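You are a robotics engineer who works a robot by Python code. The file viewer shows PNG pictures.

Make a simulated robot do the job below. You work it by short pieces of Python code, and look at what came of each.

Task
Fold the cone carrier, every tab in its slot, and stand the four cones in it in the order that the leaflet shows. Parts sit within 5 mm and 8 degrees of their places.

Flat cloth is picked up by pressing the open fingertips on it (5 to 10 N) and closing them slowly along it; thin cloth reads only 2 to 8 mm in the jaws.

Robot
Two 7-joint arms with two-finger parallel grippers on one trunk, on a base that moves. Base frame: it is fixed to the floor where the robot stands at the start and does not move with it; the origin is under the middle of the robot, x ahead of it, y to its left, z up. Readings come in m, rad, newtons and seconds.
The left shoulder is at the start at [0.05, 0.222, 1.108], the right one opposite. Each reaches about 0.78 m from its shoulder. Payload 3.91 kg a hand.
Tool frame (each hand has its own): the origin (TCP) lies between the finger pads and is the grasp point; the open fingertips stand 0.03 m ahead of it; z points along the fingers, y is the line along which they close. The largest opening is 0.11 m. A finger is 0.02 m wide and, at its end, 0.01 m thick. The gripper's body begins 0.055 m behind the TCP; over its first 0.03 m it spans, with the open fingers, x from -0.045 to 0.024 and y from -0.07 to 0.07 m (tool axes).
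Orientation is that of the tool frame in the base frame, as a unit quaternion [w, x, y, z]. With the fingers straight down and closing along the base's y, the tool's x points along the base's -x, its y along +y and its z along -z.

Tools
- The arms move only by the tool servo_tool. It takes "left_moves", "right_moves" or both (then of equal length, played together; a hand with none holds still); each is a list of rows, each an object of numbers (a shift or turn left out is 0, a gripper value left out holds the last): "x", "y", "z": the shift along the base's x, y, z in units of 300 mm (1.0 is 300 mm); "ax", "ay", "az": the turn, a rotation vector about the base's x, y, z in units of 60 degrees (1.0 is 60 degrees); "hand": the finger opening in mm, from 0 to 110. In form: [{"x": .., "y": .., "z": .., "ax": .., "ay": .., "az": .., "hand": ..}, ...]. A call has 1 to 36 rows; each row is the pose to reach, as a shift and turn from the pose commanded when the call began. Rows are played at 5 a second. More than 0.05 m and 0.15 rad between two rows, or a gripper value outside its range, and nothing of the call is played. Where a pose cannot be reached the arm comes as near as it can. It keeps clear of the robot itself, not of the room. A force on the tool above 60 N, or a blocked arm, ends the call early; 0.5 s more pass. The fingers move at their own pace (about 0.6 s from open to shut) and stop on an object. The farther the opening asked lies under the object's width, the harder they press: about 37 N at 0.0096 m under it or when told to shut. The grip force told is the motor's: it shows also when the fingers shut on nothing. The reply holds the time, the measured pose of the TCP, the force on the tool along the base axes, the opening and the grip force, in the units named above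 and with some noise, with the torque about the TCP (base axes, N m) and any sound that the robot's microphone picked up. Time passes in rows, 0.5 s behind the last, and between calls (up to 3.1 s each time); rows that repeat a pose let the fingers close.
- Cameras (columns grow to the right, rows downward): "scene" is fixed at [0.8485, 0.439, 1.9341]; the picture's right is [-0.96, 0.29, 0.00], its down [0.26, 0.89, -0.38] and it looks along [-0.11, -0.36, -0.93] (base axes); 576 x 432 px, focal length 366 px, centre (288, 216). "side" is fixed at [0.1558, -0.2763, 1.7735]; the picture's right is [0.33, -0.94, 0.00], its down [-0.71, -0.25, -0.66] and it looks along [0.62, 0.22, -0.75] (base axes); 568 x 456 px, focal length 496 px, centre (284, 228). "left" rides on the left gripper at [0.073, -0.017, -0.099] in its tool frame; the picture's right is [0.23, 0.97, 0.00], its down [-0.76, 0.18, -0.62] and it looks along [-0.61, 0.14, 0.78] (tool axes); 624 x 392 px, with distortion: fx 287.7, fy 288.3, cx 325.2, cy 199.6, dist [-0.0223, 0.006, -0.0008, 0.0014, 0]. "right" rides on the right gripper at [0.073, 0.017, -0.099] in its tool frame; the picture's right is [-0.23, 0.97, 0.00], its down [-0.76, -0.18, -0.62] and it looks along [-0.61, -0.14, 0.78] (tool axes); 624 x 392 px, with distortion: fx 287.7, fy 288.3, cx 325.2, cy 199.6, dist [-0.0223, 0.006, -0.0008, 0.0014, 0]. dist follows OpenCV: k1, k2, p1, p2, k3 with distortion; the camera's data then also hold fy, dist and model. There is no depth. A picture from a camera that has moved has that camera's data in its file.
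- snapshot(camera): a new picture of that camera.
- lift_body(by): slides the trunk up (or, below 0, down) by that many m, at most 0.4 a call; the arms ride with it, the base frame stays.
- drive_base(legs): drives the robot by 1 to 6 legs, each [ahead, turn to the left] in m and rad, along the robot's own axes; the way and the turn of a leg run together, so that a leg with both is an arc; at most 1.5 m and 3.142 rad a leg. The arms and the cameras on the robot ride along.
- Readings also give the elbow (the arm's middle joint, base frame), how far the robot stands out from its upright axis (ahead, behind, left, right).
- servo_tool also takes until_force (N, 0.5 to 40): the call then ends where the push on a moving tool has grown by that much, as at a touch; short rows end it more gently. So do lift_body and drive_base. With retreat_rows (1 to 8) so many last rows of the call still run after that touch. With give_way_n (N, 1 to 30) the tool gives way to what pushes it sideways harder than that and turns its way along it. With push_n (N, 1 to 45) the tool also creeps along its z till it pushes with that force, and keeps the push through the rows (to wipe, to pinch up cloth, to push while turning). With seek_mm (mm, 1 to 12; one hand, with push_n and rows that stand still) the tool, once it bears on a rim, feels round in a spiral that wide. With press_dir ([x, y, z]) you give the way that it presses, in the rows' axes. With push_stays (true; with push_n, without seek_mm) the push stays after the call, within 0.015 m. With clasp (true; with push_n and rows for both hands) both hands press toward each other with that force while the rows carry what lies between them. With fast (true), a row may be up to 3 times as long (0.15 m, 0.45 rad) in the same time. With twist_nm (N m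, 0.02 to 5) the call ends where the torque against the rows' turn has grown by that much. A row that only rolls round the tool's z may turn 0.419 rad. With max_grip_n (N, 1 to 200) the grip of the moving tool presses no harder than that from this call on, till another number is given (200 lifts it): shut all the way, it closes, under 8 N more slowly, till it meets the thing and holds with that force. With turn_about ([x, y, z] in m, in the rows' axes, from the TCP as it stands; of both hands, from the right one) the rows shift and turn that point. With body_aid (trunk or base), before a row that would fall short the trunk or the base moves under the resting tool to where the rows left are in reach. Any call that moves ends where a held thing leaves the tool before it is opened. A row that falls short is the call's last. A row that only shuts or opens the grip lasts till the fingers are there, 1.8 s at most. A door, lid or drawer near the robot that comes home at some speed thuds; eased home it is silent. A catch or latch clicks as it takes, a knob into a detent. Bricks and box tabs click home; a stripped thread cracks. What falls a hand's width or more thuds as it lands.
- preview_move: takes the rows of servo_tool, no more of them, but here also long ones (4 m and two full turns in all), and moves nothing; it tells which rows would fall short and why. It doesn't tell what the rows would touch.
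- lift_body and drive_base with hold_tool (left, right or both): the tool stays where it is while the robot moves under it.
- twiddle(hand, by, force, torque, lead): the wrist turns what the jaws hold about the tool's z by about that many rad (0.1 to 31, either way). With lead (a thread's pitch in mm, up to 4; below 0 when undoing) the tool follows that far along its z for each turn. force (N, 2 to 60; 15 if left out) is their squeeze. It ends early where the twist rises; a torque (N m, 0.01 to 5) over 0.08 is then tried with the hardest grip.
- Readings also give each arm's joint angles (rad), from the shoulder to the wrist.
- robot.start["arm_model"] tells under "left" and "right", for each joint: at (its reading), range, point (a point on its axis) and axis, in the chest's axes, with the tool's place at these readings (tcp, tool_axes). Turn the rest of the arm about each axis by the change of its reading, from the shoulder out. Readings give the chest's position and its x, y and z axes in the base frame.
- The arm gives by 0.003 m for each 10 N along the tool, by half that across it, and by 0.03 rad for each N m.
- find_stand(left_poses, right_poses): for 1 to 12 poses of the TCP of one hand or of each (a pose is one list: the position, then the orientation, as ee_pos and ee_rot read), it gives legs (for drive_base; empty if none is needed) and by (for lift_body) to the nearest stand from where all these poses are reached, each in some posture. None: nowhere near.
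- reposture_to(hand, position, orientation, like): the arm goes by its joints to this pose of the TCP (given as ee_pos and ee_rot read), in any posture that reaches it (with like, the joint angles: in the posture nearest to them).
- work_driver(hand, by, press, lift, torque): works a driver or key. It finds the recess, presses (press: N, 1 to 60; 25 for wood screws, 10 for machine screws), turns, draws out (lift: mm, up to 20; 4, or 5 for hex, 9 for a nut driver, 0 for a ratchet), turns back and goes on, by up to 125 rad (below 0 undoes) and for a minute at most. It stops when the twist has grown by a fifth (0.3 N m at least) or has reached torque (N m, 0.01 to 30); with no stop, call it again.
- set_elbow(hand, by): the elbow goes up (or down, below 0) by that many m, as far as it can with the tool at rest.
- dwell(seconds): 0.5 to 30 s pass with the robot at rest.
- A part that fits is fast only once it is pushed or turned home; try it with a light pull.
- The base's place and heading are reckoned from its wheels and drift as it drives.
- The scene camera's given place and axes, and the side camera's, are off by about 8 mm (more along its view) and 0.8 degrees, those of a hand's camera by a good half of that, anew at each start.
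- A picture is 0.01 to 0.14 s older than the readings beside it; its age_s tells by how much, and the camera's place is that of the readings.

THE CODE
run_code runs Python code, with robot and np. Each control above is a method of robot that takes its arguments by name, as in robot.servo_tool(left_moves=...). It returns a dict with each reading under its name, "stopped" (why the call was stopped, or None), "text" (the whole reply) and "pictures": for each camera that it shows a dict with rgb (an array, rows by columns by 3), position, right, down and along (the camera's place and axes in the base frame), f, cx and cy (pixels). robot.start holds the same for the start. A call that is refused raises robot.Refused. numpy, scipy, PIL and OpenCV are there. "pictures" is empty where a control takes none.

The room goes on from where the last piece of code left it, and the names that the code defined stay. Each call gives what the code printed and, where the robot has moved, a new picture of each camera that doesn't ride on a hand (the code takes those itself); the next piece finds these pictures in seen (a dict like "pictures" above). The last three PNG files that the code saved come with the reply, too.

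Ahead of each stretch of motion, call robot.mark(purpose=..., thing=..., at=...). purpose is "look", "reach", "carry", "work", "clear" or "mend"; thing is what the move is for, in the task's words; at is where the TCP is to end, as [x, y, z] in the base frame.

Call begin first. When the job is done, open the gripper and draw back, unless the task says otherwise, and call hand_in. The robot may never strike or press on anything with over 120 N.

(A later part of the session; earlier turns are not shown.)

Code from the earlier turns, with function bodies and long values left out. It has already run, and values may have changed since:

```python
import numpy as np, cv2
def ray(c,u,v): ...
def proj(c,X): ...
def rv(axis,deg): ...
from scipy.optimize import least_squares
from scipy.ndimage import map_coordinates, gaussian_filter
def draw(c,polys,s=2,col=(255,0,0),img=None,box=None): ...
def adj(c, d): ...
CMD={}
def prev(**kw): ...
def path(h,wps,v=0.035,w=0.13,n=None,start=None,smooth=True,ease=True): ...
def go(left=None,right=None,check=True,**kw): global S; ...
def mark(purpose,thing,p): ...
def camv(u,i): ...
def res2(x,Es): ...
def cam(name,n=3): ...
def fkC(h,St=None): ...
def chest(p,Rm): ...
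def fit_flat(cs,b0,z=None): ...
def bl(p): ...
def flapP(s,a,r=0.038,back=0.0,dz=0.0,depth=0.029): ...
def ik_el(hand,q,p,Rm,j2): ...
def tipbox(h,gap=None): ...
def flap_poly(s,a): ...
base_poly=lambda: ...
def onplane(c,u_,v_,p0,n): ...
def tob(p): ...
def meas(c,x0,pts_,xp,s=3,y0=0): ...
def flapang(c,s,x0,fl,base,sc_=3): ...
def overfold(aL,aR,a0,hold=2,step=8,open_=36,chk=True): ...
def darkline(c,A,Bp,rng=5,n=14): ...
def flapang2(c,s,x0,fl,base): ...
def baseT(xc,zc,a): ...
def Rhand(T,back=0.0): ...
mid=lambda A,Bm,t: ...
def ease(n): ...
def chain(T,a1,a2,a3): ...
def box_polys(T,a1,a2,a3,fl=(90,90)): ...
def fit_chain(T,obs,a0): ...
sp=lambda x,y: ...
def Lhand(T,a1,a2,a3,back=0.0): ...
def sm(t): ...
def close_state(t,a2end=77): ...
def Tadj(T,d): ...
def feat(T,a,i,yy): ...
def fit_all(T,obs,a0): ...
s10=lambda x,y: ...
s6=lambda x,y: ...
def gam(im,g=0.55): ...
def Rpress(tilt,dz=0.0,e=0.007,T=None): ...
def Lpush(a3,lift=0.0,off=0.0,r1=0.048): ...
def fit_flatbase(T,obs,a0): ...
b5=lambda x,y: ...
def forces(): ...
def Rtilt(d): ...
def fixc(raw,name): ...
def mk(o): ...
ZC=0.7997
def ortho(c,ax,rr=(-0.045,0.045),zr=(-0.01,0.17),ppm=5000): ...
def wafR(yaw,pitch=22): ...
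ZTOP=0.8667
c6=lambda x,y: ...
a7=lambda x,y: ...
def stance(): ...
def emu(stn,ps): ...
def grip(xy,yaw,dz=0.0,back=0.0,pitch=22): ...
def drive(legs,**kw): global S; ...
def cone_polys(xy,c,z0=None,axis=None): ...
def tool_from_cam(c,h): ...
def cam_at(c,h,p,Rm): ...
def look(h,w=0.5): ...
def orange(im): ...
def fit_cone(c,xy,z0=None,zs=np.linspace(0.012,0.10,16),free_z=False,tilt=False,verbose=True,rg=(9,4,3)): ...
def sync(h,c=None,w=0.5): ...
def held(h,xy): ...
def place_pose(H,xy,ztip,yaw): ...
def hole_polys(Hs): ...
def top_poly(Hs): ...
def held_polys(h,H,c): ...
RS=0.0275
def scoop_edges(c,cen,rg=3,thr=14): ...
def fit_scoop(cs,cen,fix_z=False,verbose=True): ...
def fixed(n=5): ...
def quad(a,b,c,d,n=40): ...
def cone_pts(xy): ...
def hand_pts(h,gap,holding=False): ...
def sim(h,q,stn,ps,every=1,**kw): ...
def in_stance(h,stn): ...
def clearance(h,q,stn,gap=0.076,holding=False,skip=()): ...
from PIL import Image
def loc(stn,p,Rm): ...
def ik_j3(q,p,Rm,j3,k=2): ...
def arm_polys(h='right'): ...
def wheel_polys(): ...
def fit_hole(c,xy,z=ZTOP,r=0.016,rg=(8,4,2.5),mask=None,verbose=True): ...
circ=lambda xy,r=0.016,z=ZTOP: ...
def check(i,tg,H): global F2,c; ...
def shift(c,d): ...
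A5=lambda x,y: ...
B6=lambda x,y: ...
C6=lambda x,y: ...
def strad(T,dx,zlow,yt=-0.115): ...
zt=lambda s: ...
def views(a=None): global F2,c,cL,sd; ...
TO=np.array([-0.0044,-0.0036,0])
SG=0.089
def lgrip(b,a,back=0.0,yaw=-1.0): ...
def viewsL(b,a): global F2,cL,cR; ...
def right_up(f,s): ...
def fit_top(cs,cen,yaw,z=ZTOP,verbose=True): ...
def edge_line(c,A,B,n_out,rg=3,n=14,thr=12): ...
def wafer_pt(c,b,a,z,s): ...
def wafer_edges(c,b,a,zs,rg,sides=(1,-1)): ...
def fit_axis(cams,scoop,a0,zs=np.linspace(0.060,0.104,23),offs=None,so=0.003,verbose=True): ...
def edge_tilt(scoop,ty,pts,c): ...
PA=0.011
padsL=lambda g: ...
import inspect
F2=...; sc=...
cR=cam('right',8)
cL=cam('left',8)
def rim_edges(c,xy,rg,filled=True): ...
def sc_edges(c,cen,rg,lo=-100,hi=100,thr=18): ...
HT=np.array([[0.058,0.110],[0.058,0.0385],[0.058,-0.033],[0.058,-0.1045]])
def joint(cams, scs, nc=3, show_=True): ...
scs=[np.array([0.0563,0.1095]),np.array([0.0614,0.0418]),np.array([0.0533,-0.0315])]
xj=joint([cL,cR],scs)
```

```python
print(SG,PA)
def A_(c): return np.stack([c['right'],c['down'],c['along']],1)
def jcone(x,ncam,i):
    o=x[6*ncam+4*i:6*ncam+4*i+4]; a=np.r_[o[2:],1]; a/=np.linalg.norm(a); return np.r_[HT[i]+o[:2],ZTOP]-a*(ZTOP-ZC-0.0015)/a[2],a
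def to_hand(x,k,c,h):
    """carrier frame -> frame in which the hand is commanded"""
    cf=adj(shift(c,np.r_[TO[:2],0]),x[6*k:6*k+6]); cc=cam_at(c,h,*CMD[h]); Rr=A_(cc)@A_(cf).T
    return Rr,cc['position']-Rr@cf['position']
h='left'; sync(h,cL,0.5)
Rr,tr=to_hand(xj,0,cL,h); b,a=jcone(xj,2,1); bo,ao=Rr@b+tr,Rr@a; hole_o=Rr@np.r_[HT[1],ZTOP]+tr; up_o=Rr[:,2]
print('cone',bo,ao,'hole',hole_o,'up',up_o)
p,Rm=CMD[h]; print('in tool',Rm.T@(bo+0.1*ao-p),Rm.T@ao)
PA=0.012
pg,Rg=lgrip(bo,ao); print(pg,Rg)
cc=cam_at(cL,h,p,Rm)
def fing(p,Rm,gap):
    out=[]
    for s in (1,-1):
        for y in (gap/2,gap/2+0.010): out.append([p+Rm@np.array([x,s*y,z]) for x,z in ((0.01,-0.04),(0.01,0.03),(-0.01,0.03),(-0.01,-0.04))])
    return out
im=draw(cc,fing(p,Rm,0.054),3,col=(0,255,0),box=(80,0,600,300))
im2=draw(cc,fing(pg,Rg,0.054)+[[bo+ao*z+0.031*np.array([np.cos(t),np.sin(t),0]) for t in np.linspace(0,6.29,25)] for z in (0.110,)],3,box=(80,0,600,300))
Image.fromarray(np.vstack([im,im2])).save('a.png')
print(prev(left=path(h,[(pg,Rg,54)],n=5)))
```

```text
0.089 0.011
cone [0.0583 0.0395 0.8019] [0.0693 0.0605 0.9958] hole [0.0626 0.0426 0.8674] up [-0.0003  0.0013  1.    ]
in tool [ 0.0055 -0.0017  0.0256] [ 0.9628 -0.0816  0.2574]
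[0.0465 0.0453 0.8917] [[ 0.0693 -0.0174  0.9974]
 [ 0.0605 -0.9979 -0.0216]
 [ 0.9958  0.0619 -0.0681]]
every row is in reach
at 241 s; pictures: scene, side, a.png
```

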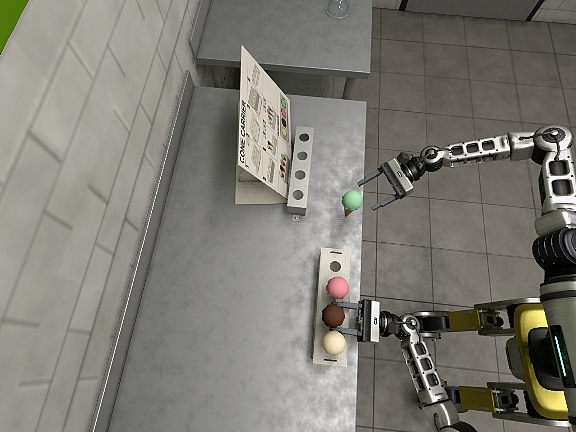

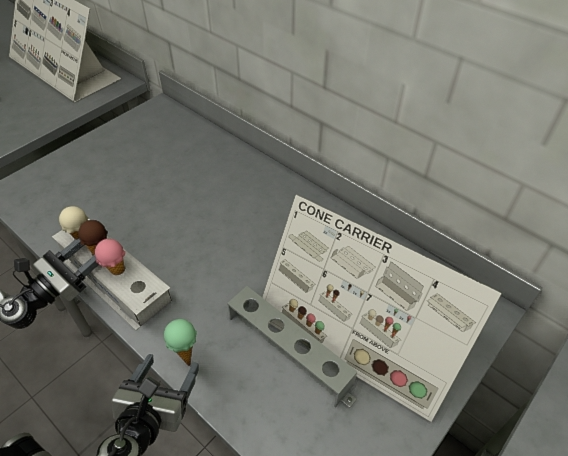

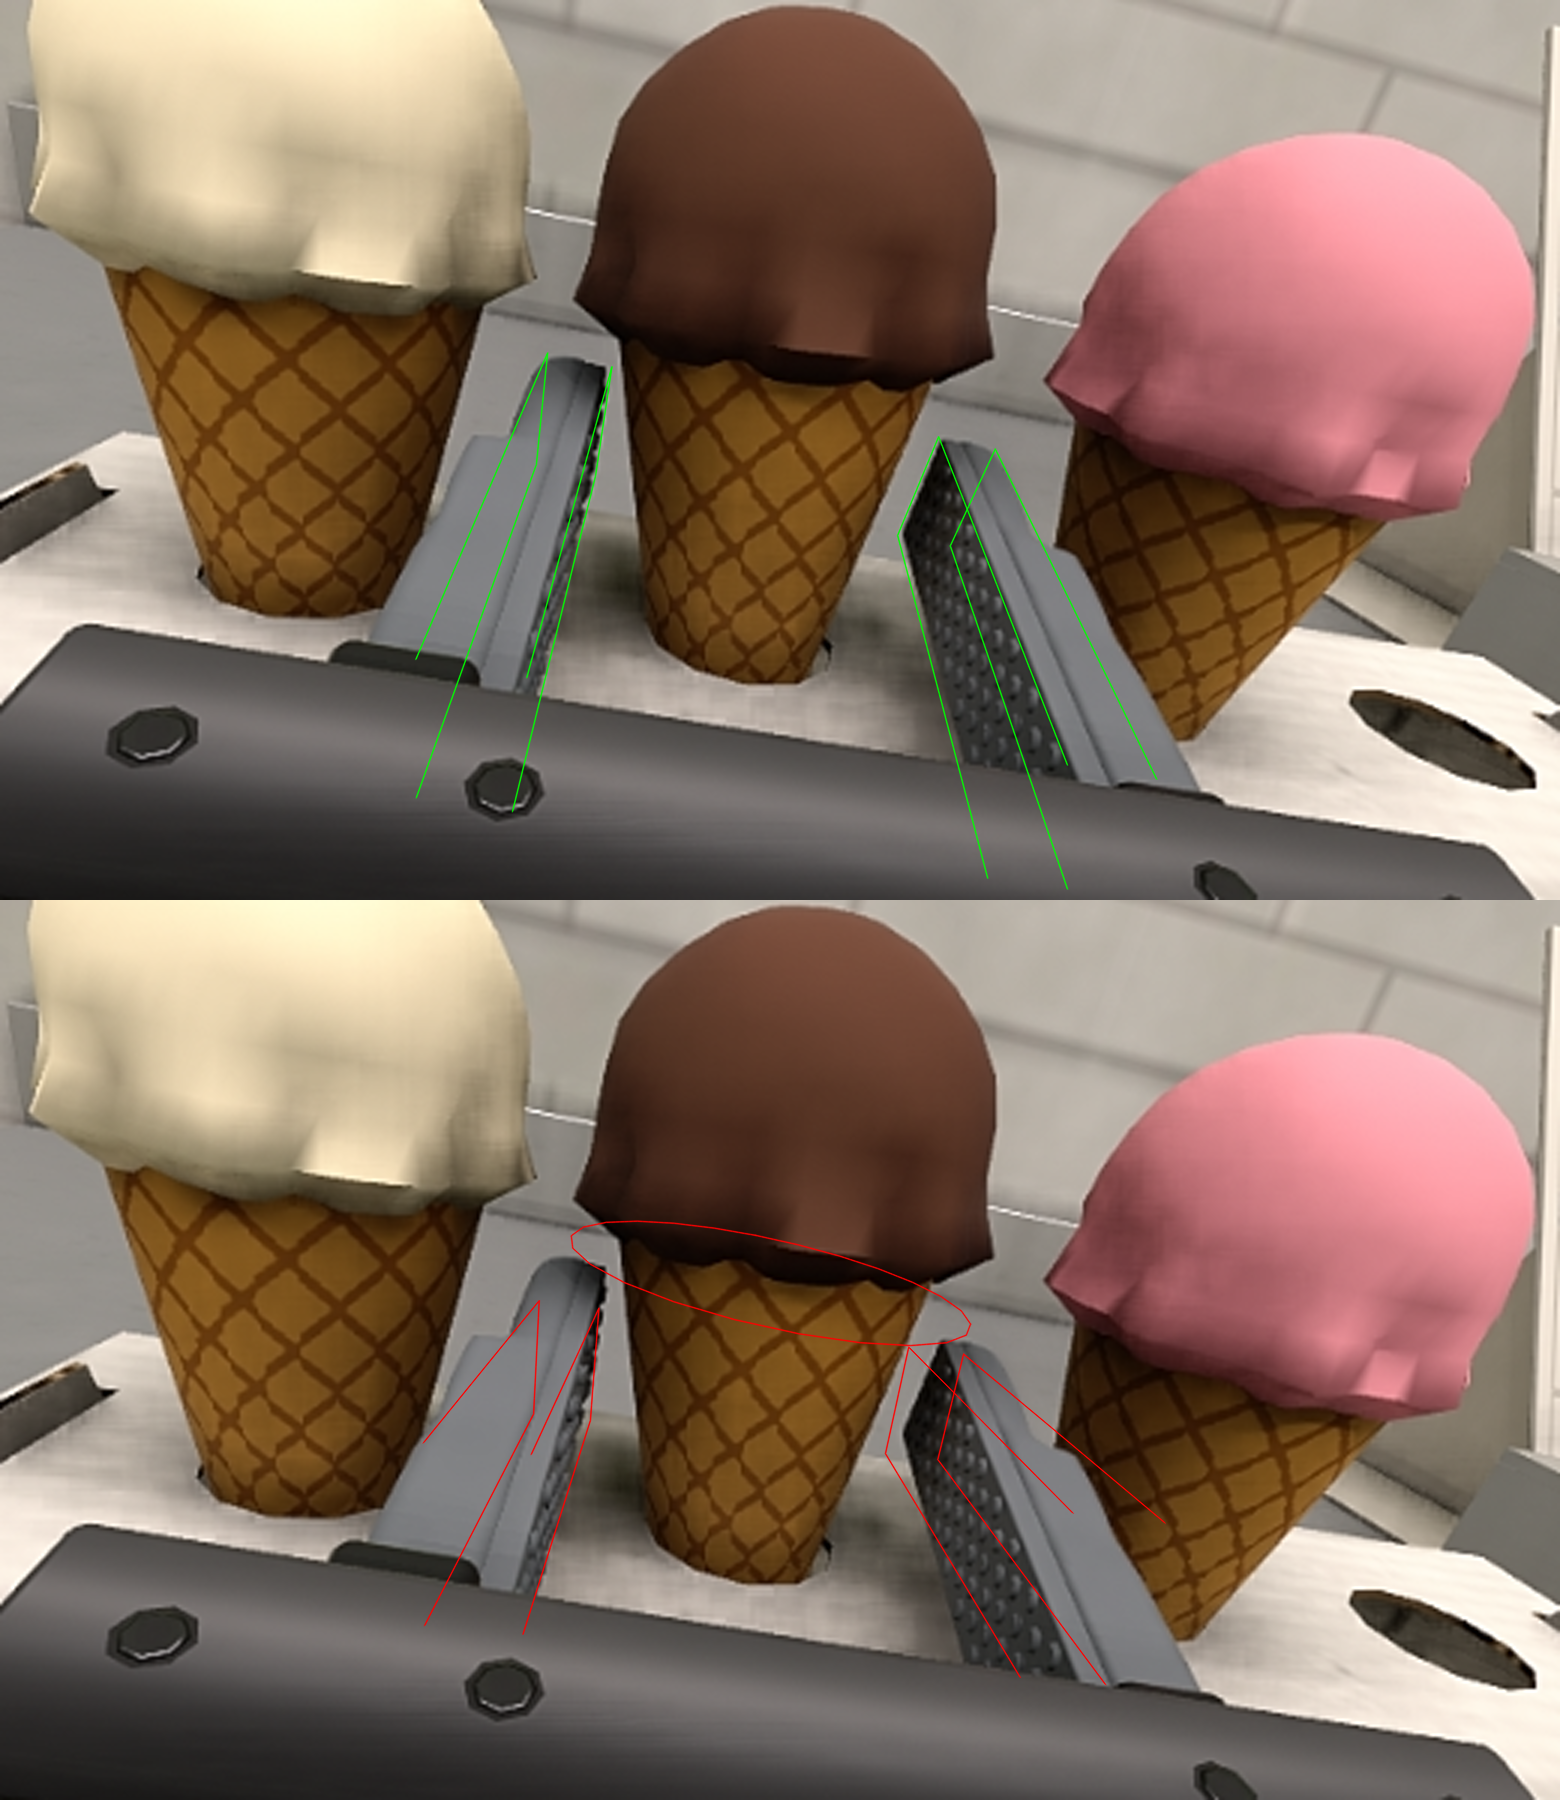

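```python
PA=0.014; SG=0.087
pg,Rg=lgrip(bo,ao); pg=pg+[0,-0.0007,0]
mark('mend','chocolate cone',pg)
go(left=path('left',[(pg,Rg,54)],n=5))
cL=cam('left',6); cR=cam('right',6); F2=fixed(6)
scs[1]=fit_scoop(F2,np.array([0.0614,0.0418,0.932]),fix_z=True)[:2]
xj=joint([cL,cR],scs)
h='left'; sync(h,cL,0.5)
Rr,tr=to_hand(xj,0,cL,h); b,a=jcone(xj,2,1); bo,ao=Rr@b+tr,Rr@a
p,Rm=CMD[h]; print('in tool',Rm.T@(bo+0.097*ao-p),Rm.T@ao)
```

```text
t 241.9 stopped None {}
left p [0.0476 0.0433 0.8905] cmd [0.0484 0.0445 0.8896] rot err 0.5 F [ 0.9 -0.6  0.6] M [-0.0169  0.0146 -0.02  ] gap 0.0542 0.2 q [0.745, -0.009, -1.381, 1.403, -0.771, -1.218, -1.546]
  >> left joints allow a turn about the tool's z of: [2.443, -2.094]
  >> stops so far: 2
scoop [0.0617 0.0418 0.932  0.0278] [24, 24] 0.25
cams [-0.0001  0.0015  0.0005  0.     -0.0019 -0.002   0.0001 -0.0017  0.0051
 -0.0031 -0.0035 -0.0051] r,s,dr,bias [ 0.0282  0.1297 -0.0008 -0.0016 -0.0006] med 0.16
0 mm: tip [-2.  -1.2] rim [-0.8 -0.7] scoop [ 0.4 -0.3] lean 1.2 [(6, 27, 1), (0, 6, 0)]
1 mm: tip [-5.2 -2.5] rim [0.1 1.1] scoop [5.2 4.5] lean 5.5 [(10, 25, 10), (4, 5, 3)]
2 mm: tip [ 1.4 -2.4] rim [-0.9 -0.1] scoop [-3.2  2.2] lean 2.9 [(0, 18, 18), (14, 24, 7)]
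in tool [ 0.0094 -0.0018  0.0173] [0.9999 0.0027 0.0142]
at 242 s; pictures: scene, side, a.png
```

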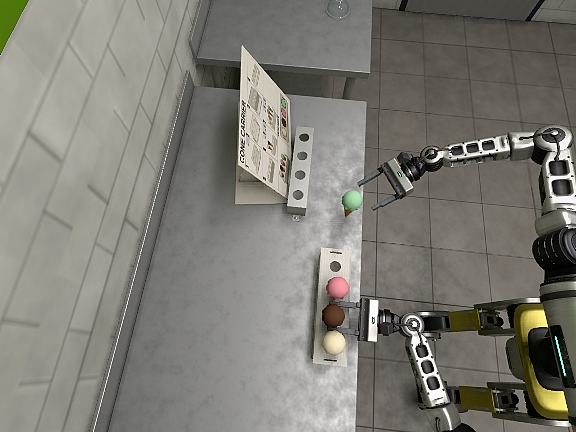

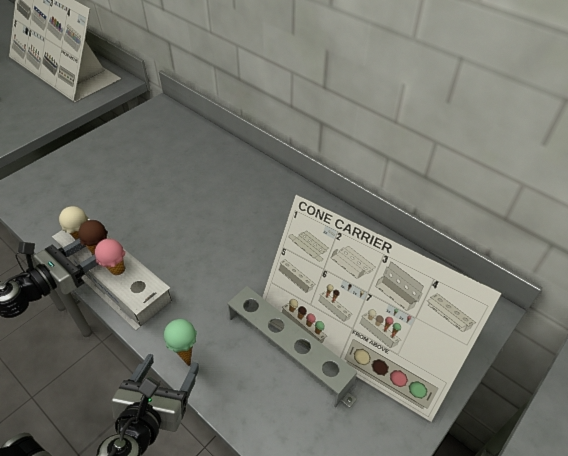

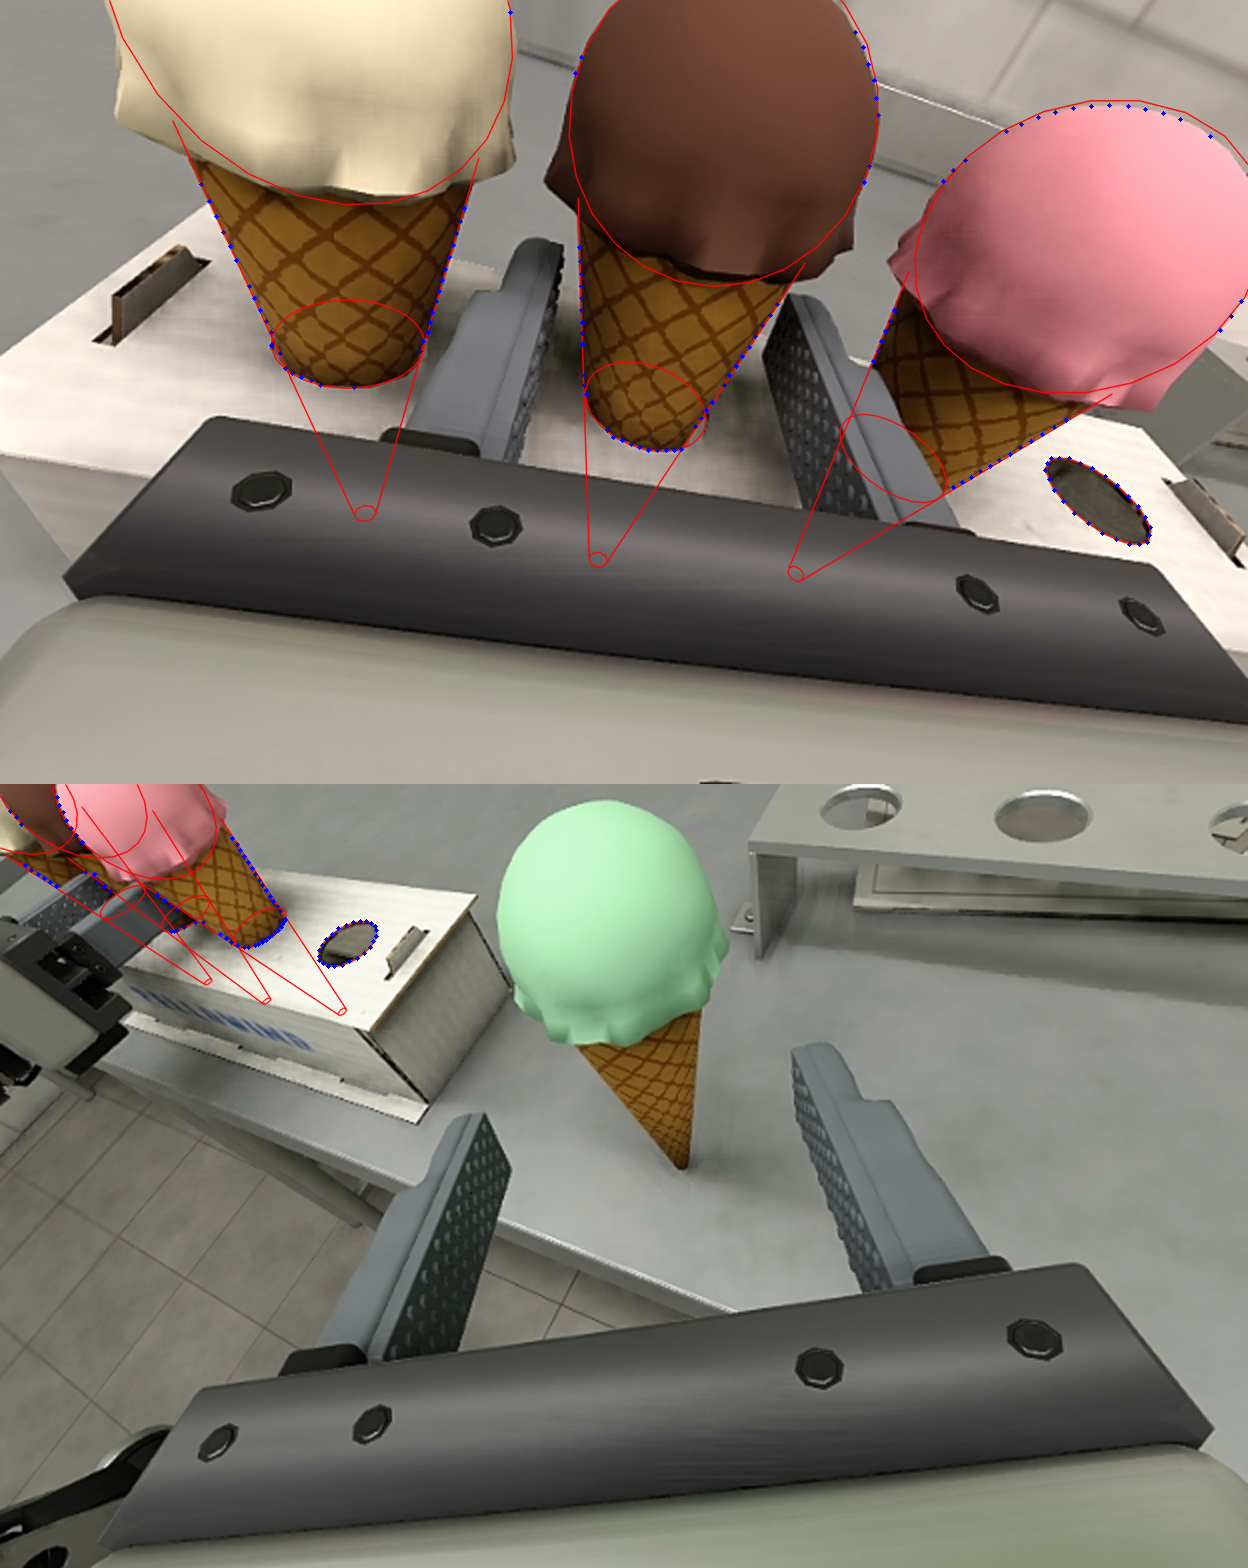

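```python
h='left'; p,Rm=CMD[h]
mark('mend','chocolate cone',p)
go(left=[(p,Rm,0)],max_grip_n=7.5)
def meas(g):
    global cL,cR,F2,xj,bo,ao,hole_o,up_o
    cL=cam('left',6); cR=cam('right',6); F2=fixed(6)
    s_=fit_scoop(F2,np.array(g)); s_=fit_scoop(F2,np.r_[s_[:2],g[2]],fix_z=True); scs[1]=s_[:2]
    xj=joint([cL,cR],scs)
    sync('left',cL,0.5)
    Rr,tr=to_hand(xj,0,cL,'left'); b,a=jcone(xj,2,1); bo,ao=Rr@b+tr,Rr@a; hole_o=Rr@np.r_[HT[1],ZTOP]+tr; up_o=Rr[:,2]
    p,Rm=CMD['left']; print('in tool',Rm.T@(bo+0.097*ao-p),Rm.T@ao)
meas((0.0617,0.040,0.932))
```

```text
t 243.0 stopped None {}
left p [0.0476 0.0431 0.8891] cmd [0.048  0.0438 0.8902] rot err 0.4 F [-0.0923 -0.0385  0.1   ] M [-0.0131  0.0054  0.03  ] gap 0.042 8.8 q [0.745, -0.007, -1.381, 1.407, -0.77, -1.218, -1.546]
  >> left joints allow a turn about the tool's z of: [2.443, -2.094]
  >> stops so far: 2
scoop [0.0625 0.0411 0.9326 0.0275] [27, 25] 0.3
scoop [0.0625 0.0412 0.932  0.0276] [27, 25] 0.24
cams [ 0.0011  0.0007 -0.0009 -0.0001 -0.0037 -0.0012  0.0002 -0.0015  0.0048
 -0.0029 -0.0035 -0.0049] r,s,dr,bias [ 0.0281  0.1298 -0.0008 -0.0012 -0.0005] med 0.18
0 mm: tip [-1.5 -0.8] rim [-0.6 -0.5] scoop [ 0.4 -0.3] lean 0.9 [(7, 27, 1), (0, 6, 0)]
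1 mm: tip [-3.4 -3.5] rim [0.8 0. ] scoop [4.9 3.4] lean 4.8 [(8, 24, 15), (2, 5, 3)]
2 mm: tip [ 1.4 -2.5] rim [-0.9 -0.2] scoop [-3.3  2.1] lean 2.9 [(0, 23, 20), (15, 26, 7)]
in tool [ 0.0094 -0.0002  0.0179] [ 1.      0.0031 -0.0037]
at 243 s; pictures: scene, side, a.png
```

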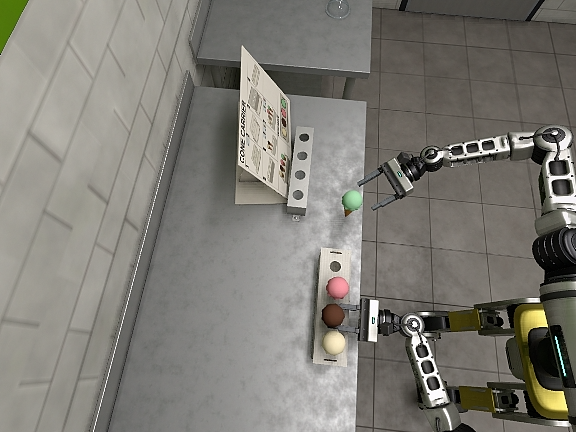

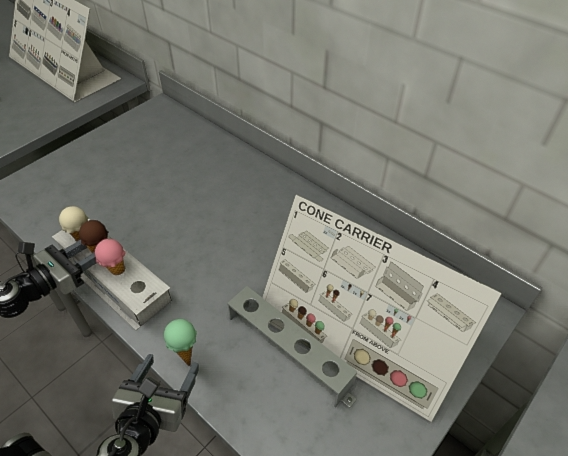

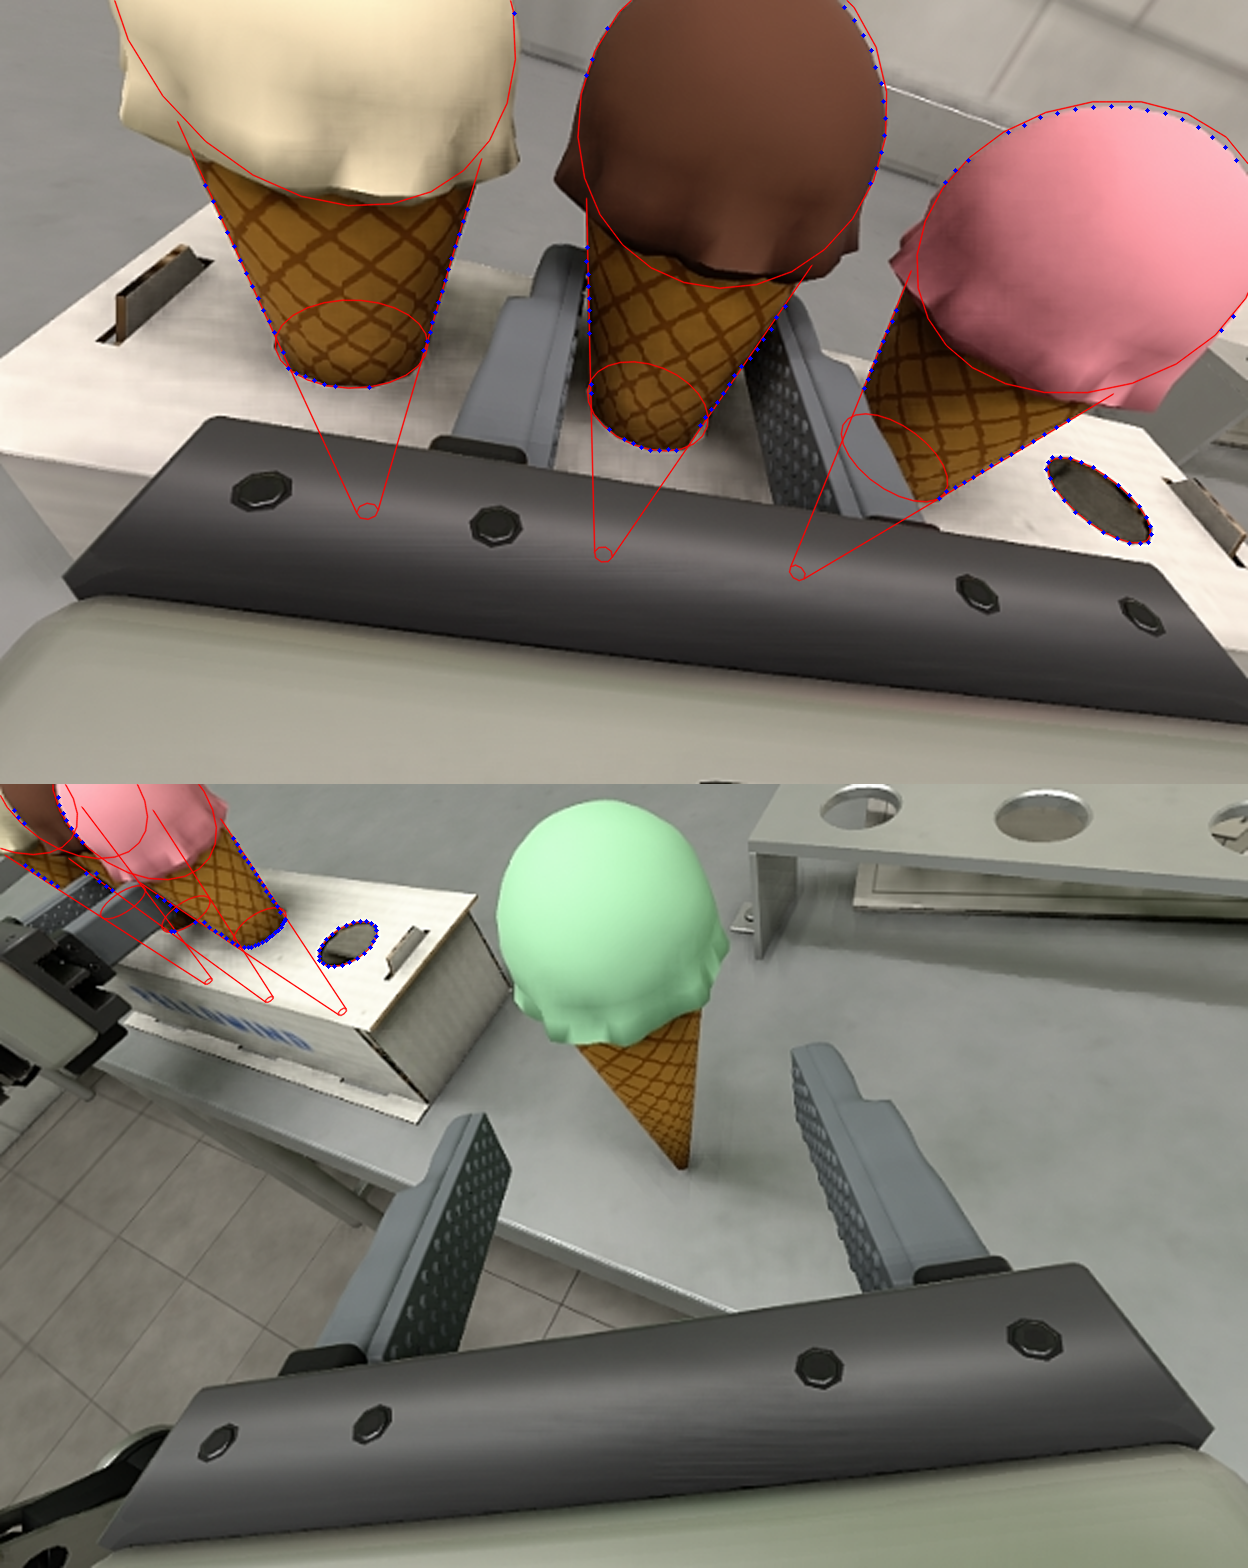

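```python
LIFT=[0,0,0,0]
src=inspect.getsource(joint).replace('(ZTOP-ZC-0.0015)','(ZTOP-ZC-0.0015-LIFT[i])'); exec(src); JSRC=src
exec(inspect.getsource(jcone).replace('(ZTOP-ZC-0.0015)','(ZTOP-ZC-0.0015-LIFT[i])'))
h='left'; p,RL=CMD[h]; HL=(RL.T@(bo-p),RL.T@ao)
s0=(hole_o[2]-bo[2])/ao[2]; r0=bo+ao*s0; ho=hole_o.copy(); kk=np.cross(ao,up_o)*1.05
print(s0,r0,ho,np.degrees(kk))
t1=right_up(0.1,s0-0.003); t2=right_up(1,s0-0.003); t3=right_up(1,s0-0.0022)
mark('mend','chocolate cone',t3[0])
go(left=[t1+(0,),right_up(0.4,s0-0.0035)+(0,),right_up(0.8,s0-0.0035)+(0,),t3+(0,)],max_grip_n=7.5)
forces()
LIFT[1]=0.002
meas((0.057,0.038,0.934))
```

```text
0.06572531327329705 [0.0644 0.0423 0.8668] [0.0635 0.0422 0.8668] [ 3.187  -3.8347  0.009 ]
t 244.1 stopped None {}
left p [0.0458 0.0436 0.8914] cmd [0.0455 0.0424 0.8908] rot err 0.4 F [ 0.5307 -0.7539 -1.    ] M [0.0423 0.0285 0.03  ] gap 0.042 8.7 q [0.749, -0.012, -1.414, 1.379, -0.84, -1.234, -1.541]
  >> left joints allow a turn about the tool's z of: [2.269, -2.618]
  >> stops so far: 2
left mean F [ 0.5307 -0.7539 -1.    ] M [0.0423 0.0285 0.03  ] [0.0458 0.0436 0.8914]
right mean F [0.5923 0.1384 1.1   ] M [0.   0.   0.01] [-0.0356 -0.3297  0.9189]
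scoop [0.0584 0.0387 0.9341 0.0275] [25, 25] 0.19
scoop [0.0584 0.0387 0.934  0.0275] [25, 25] 0.18
cams [ 0.0017  0.0019  0.0002  0.0001 -0.0081 -0.0033  0.0003 -0.0016  0.0047
 -0.0042 -0.0042 -0.0041] r,s,dr,bias [ 0.0281  0.1298 -0.0007 -0.0011 -0.0002] med 0.18
0 mm: tip [-1.2 -0.6] rim [-0.3 -0.5] scoop [ 0.5 -0.4] lean 0.8 [(10, 27, 2), (0, 6, 0)]
1 mm: tip [-0.5  0.2] rim [-0.2  0.2] scoop [0.2 0.2] lean 0.3 [(3, 24, 15), (0, 5, 1)]
2 mm: tip [ 1.7 -2.6] rim [-0.9 -0.2] scoop [-3.4  2. ] lean 3.0 [(3, 23, 27), (15, 26, 7)]
in tool [ 0.0095 -0.0001  0.0179] [ 1.      0.0017 -0.0008]
at 244 s; pictures: scene, side, a.png
```

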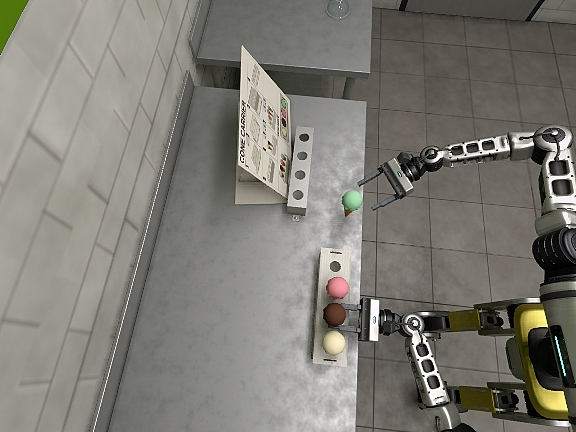

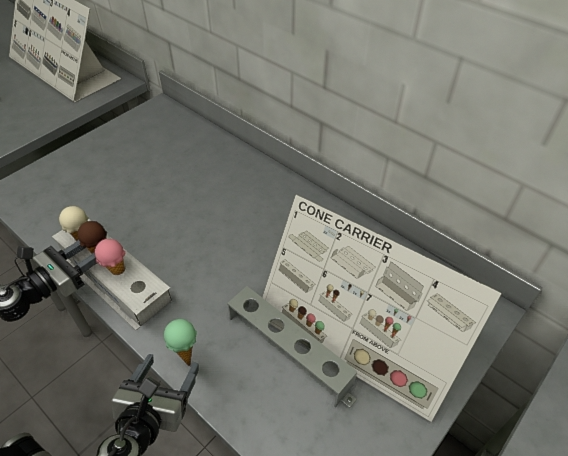

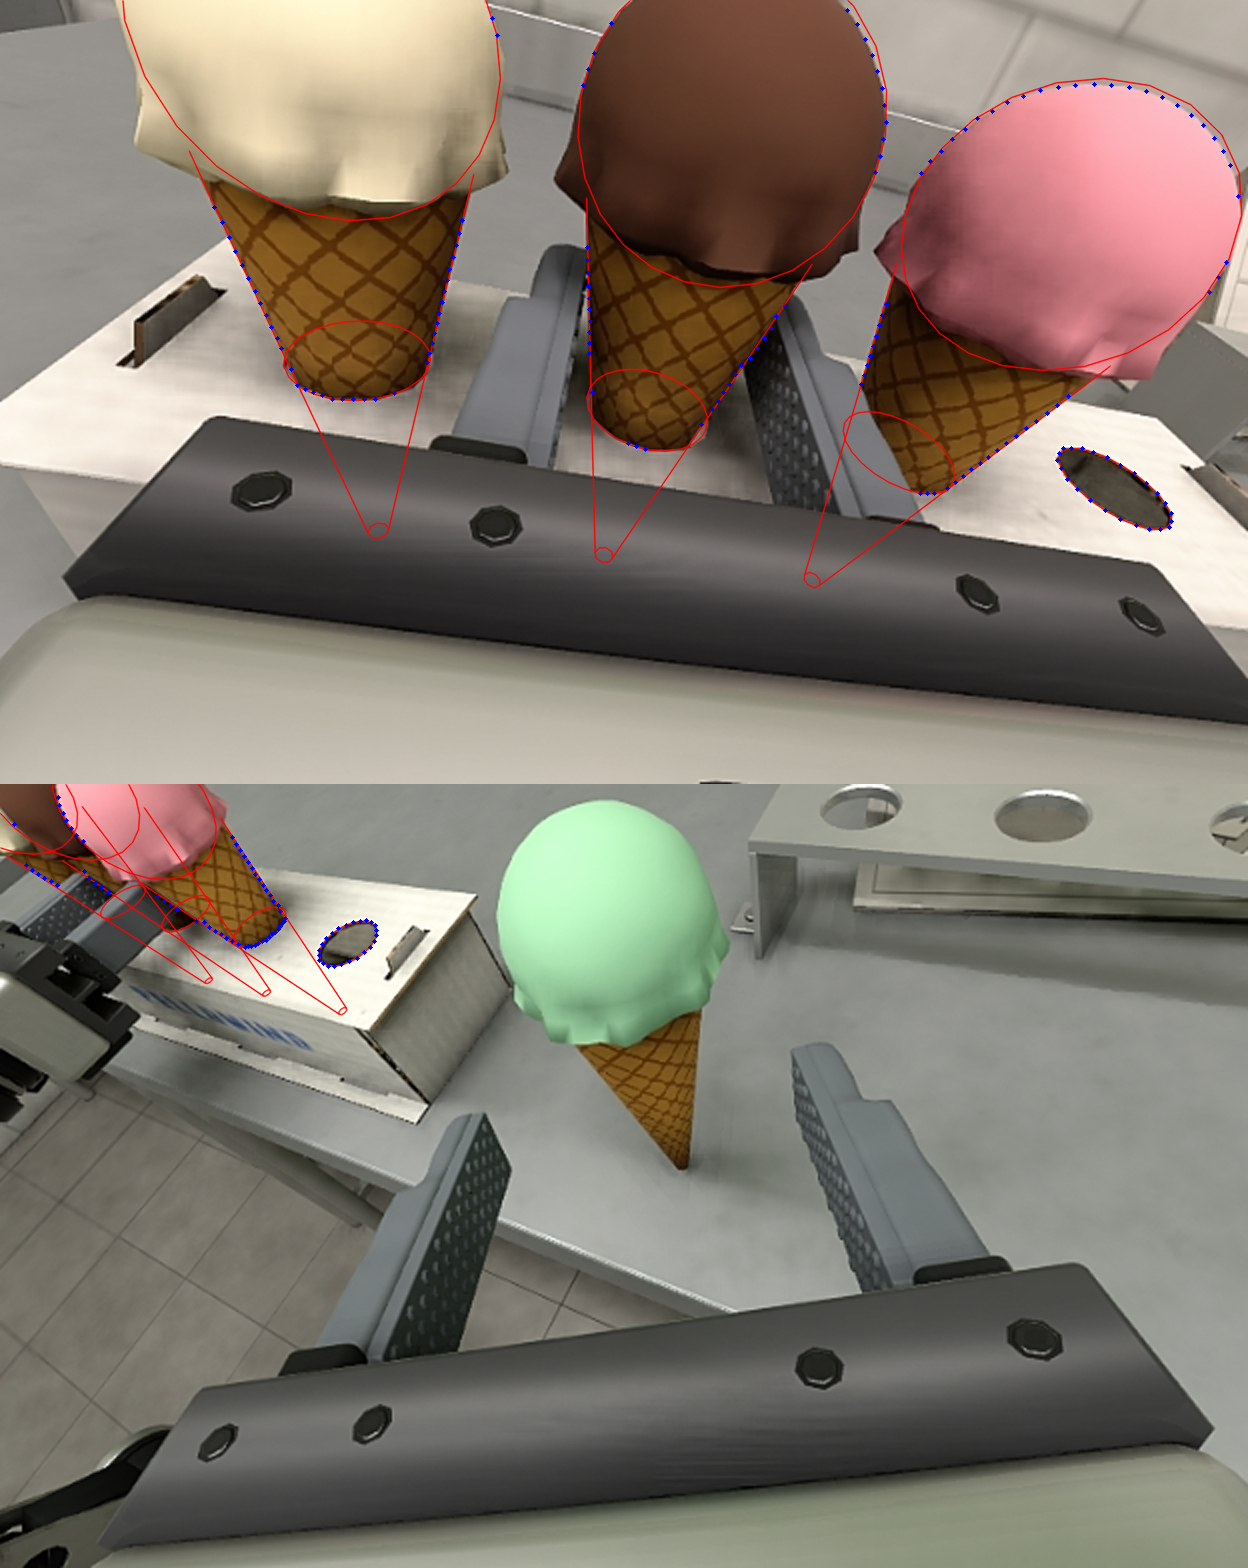

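```python
h='left'; p,Rm=CMD[h]; p1=p+[-0.0003,0,-0.0021]
mark('mend','chocolate cone',p1)
go(left=[(p+[-0.0002,0,-0.0013],Rm,0),(p1,Rm,0)],max_grip_n=7.5)
F2=fixed(6); s_=fit_scoop(F2,np.array([0.058,0.0387,0.932]))
if abs(s_[2]-0.9318)<0.0009:
    mark('clear','chocolate cone',p1-0.055*Rm[:,2])
    go(left=[(p1,Rm,54)])
    LIFT[1]=0; meas((0.058,0.0387,0.932))
```

```text
t 245.5 stopped None {}
left p [0.0446 0.042  0.8882] cmd [0.0453 0.043  0.8892] rot err 0.3 F [-0.2 -0.3  4.3] M [-0.01 -0.08  0.02] gap 0.042 9.1 q [0.745, -0.016, -1.419, 1.367, -0.852, -1.232, -1.525]
  >> left joints allow a turn about the tool's z of: [2.269, -2.618]
  >> stops so far: 2
scoop [0.0574 0.0372 0.9322 0.0275] [26, 25] 0.22
t 247.1 stopped None {}
left p [0.0444 0.0419 0.8897] cmd [0.0453 0.043  0.8892] rot err 0.4 F [-0.1077 -0.2615 -1.2   ] M [-0.0023  0.0315  0.    ] gap 0.0541 0.0 q [0.745, -0.016, -1.419, 1.37, -0.853, -1.234, -1.527]
  >> left joints allow a turn about the tool's z of: [2.269, -2.618]
  >> stops so far: 2
scoop [0.0598 0.0343 0.9329 0.0275] [26, 25] 0.24
scoop [0.06   0.0344 0.932  0.0277] [26, 26] 0.27
cams [ 0.0012  0.0011 -0.0001 -0.0021 -0.0057 -0.0026 -0.0065 -0.0048 -0.0008
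 -0.0155  0.0201 -0.0037] r,s,dr,bias [ 0.0283  0.1295 -0.0006 -0.0018 -0.0005] med 0.25
0 mm: tip [-1.4 -1.1] rim [ 0.1 -0.6] scoop [ 1.6 -0.1] lean 1.4 [(6, 27, 0), (15, 7, 0)]
1 mm: tip [-1.1 -0.3] rim [ 1.1 -1.5] scoop [ 3.3 -2.8] lean 2.3 [(8, 25, 13), (1, 7, 2)]
2 mm: tip [ 2.1 -3.3] rim [-0.4 -0.8] scoop [-2.9  1.7] lean 3.1 [(0, 21, 17), (14, 24, 7)]
in tool [0.009  0.0011 0.021 ] [0.9991 0.0238 0.0359]
at 247 s; pictures: scene, side, a.png
```

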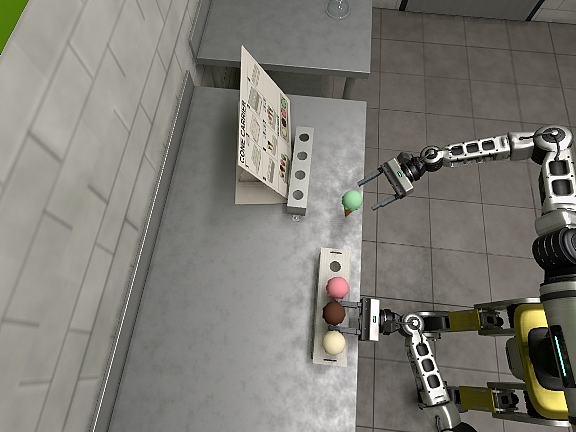

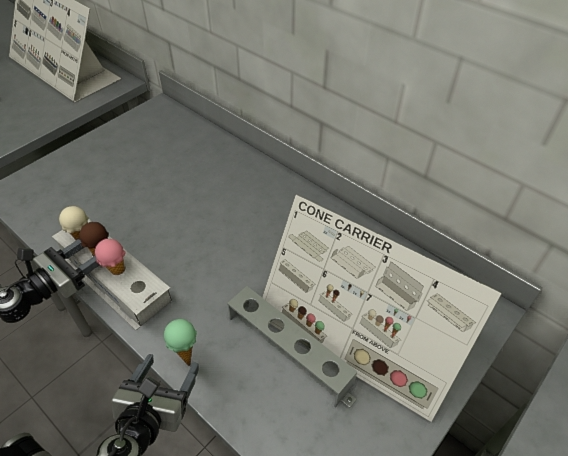

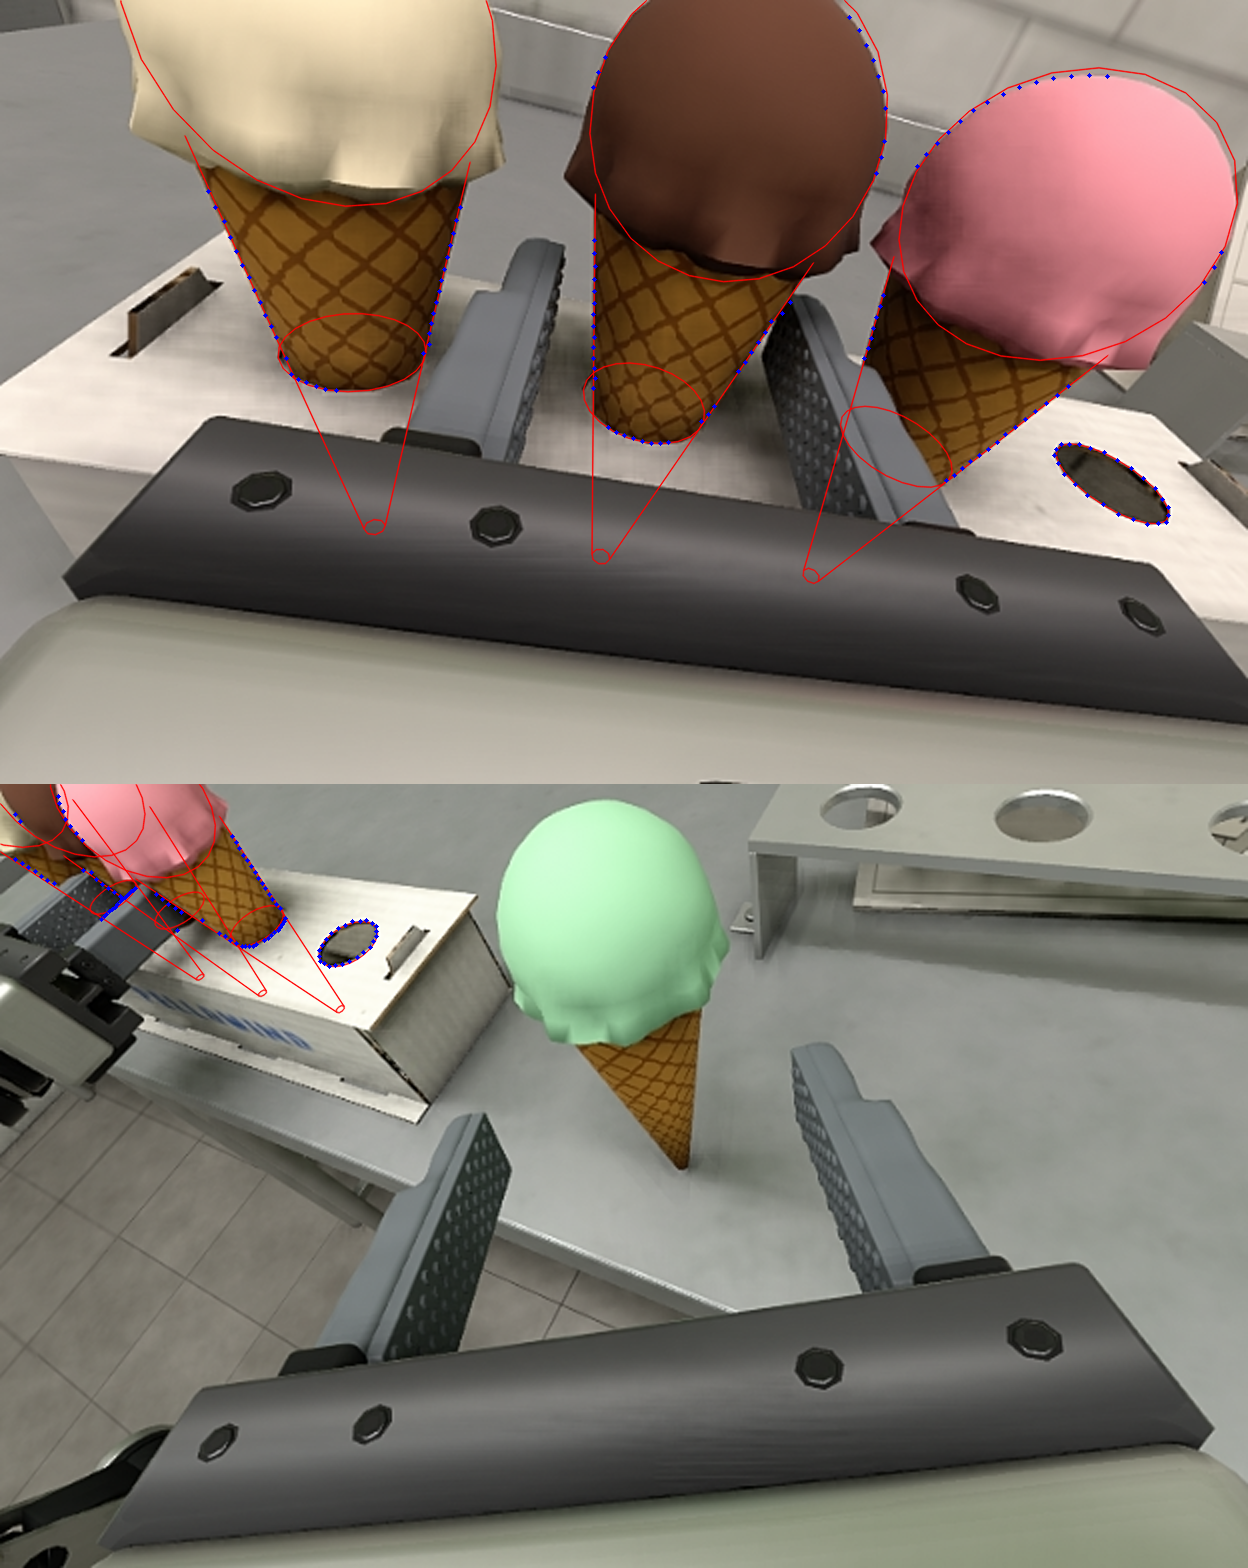

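```python
h='left'; p,Rm=CMD[h]
Rr_=rv([0,0,1],-14)@rv([0,1,0],8)@Rm
pe=np.array([-0.085,0.115,0.925])
pl=path(h,[(p-0.03*Rm[:,2]+[0,-0.0008,0],Rm,54),(p-0.06*Rm[:,2],Rm,54),(pe,Rr_,54)],v=0.03)
print(len(pl),prev(left=pl))
for t in pl: print(t[0].round(4))
```

```text
7 every row is in reach
[0.031  0.0424 0.8895]
[0.0029 0.0426 0.8895]
[-0.0226  0.045   0.8898]
[-0.0442  0.0551  0.8944]
[-0.0633  0.0738  0.9037]
[-0.0789  0.0997  0.9171]
[-0.085  0.115  0.925]
at 247 s; pictures: scene, side
```

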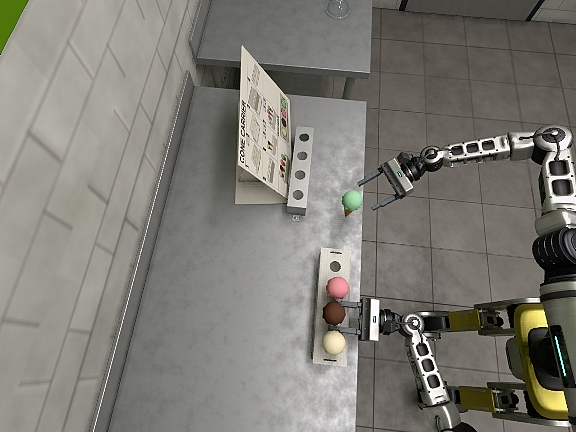

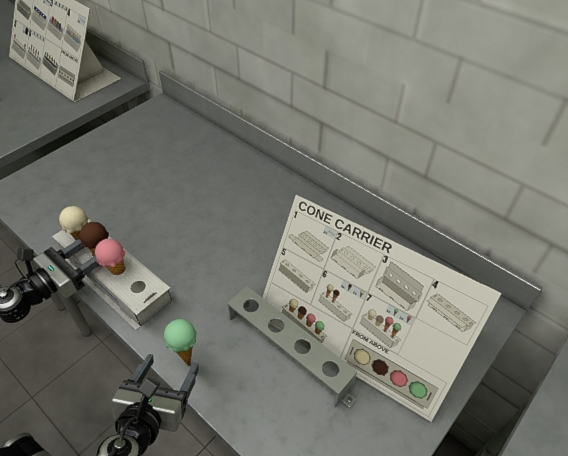

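```python
mark('clear','chocolate cone',pe)
go(left=pl)
cL=cam('left',6); cR=cam('right',6); F2=fixed(6)
for i,g in enumerate(((0.0563,0.1095,0.932),(0.060,0.0344,0.932),(0.0533,-0.0315,0.932))): scs[i]=fit_scoop(F2,np.array(g),fix_z=True)[:2]
xj=joint([cL,cR],scs)
```

```text
t 249.1 stopped None {}
left p [-0.0845  0.1138  0.9246] cmd [-0.085  0.115  0.925] rot err 0.2 F [ 0.5077 -0.4385  0.6   ] M [ 0.0208 -0.0238  0.04  ] gap 0.0541 0.1 q [0.667, 0.457, -1.475, 2.194, -0.654, -1.302, -1.791]
  >> left joints allow a turn about the tool's z of: [2.443, -2.443]
  >> stops so far: 2
scoop [0.0568 0.1105 0.932  0.0273] [27, 27] 0.19
scoop [0.0604 0.0357 0.932  0.0275] [27, 24] 0.25
scoop [ 0.0538 -0.0316  0.932   0.0275] [27, 27] 0.14
cams [ 0.0004  0.001  -0.0001  0.0008 -0.0007 -0.0028 -0.     -0.0014  0.0044
 -0.0031 -0.0023 -0.0058] r,s,dr,bias [ 0.0284  0.1295 -0.0009 -0.0013 -0.0001] med 0.11
0 mm: tip [-0.9  0.1] rim [-0.2  0. ] scoop [ 0.4 -0. ] lean 0.5 [(10, 28, 15), (9, 14, 0)]
1 mm: tip [-2.5  0.1] rim [ 0.7 -1.1] scoop [ 3.8 -2.3] lean 3.0 [(15, 28, 31), (8, 6, 4)]
2 mm: tip [ 1.3 -1.6] rim [-0.9  0.1] scoop [-3.   1.7] lean 2.4 [(11, 28, 31), (13, 21, 7)]
at 249 s; pictures: scene, side, a.png
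```

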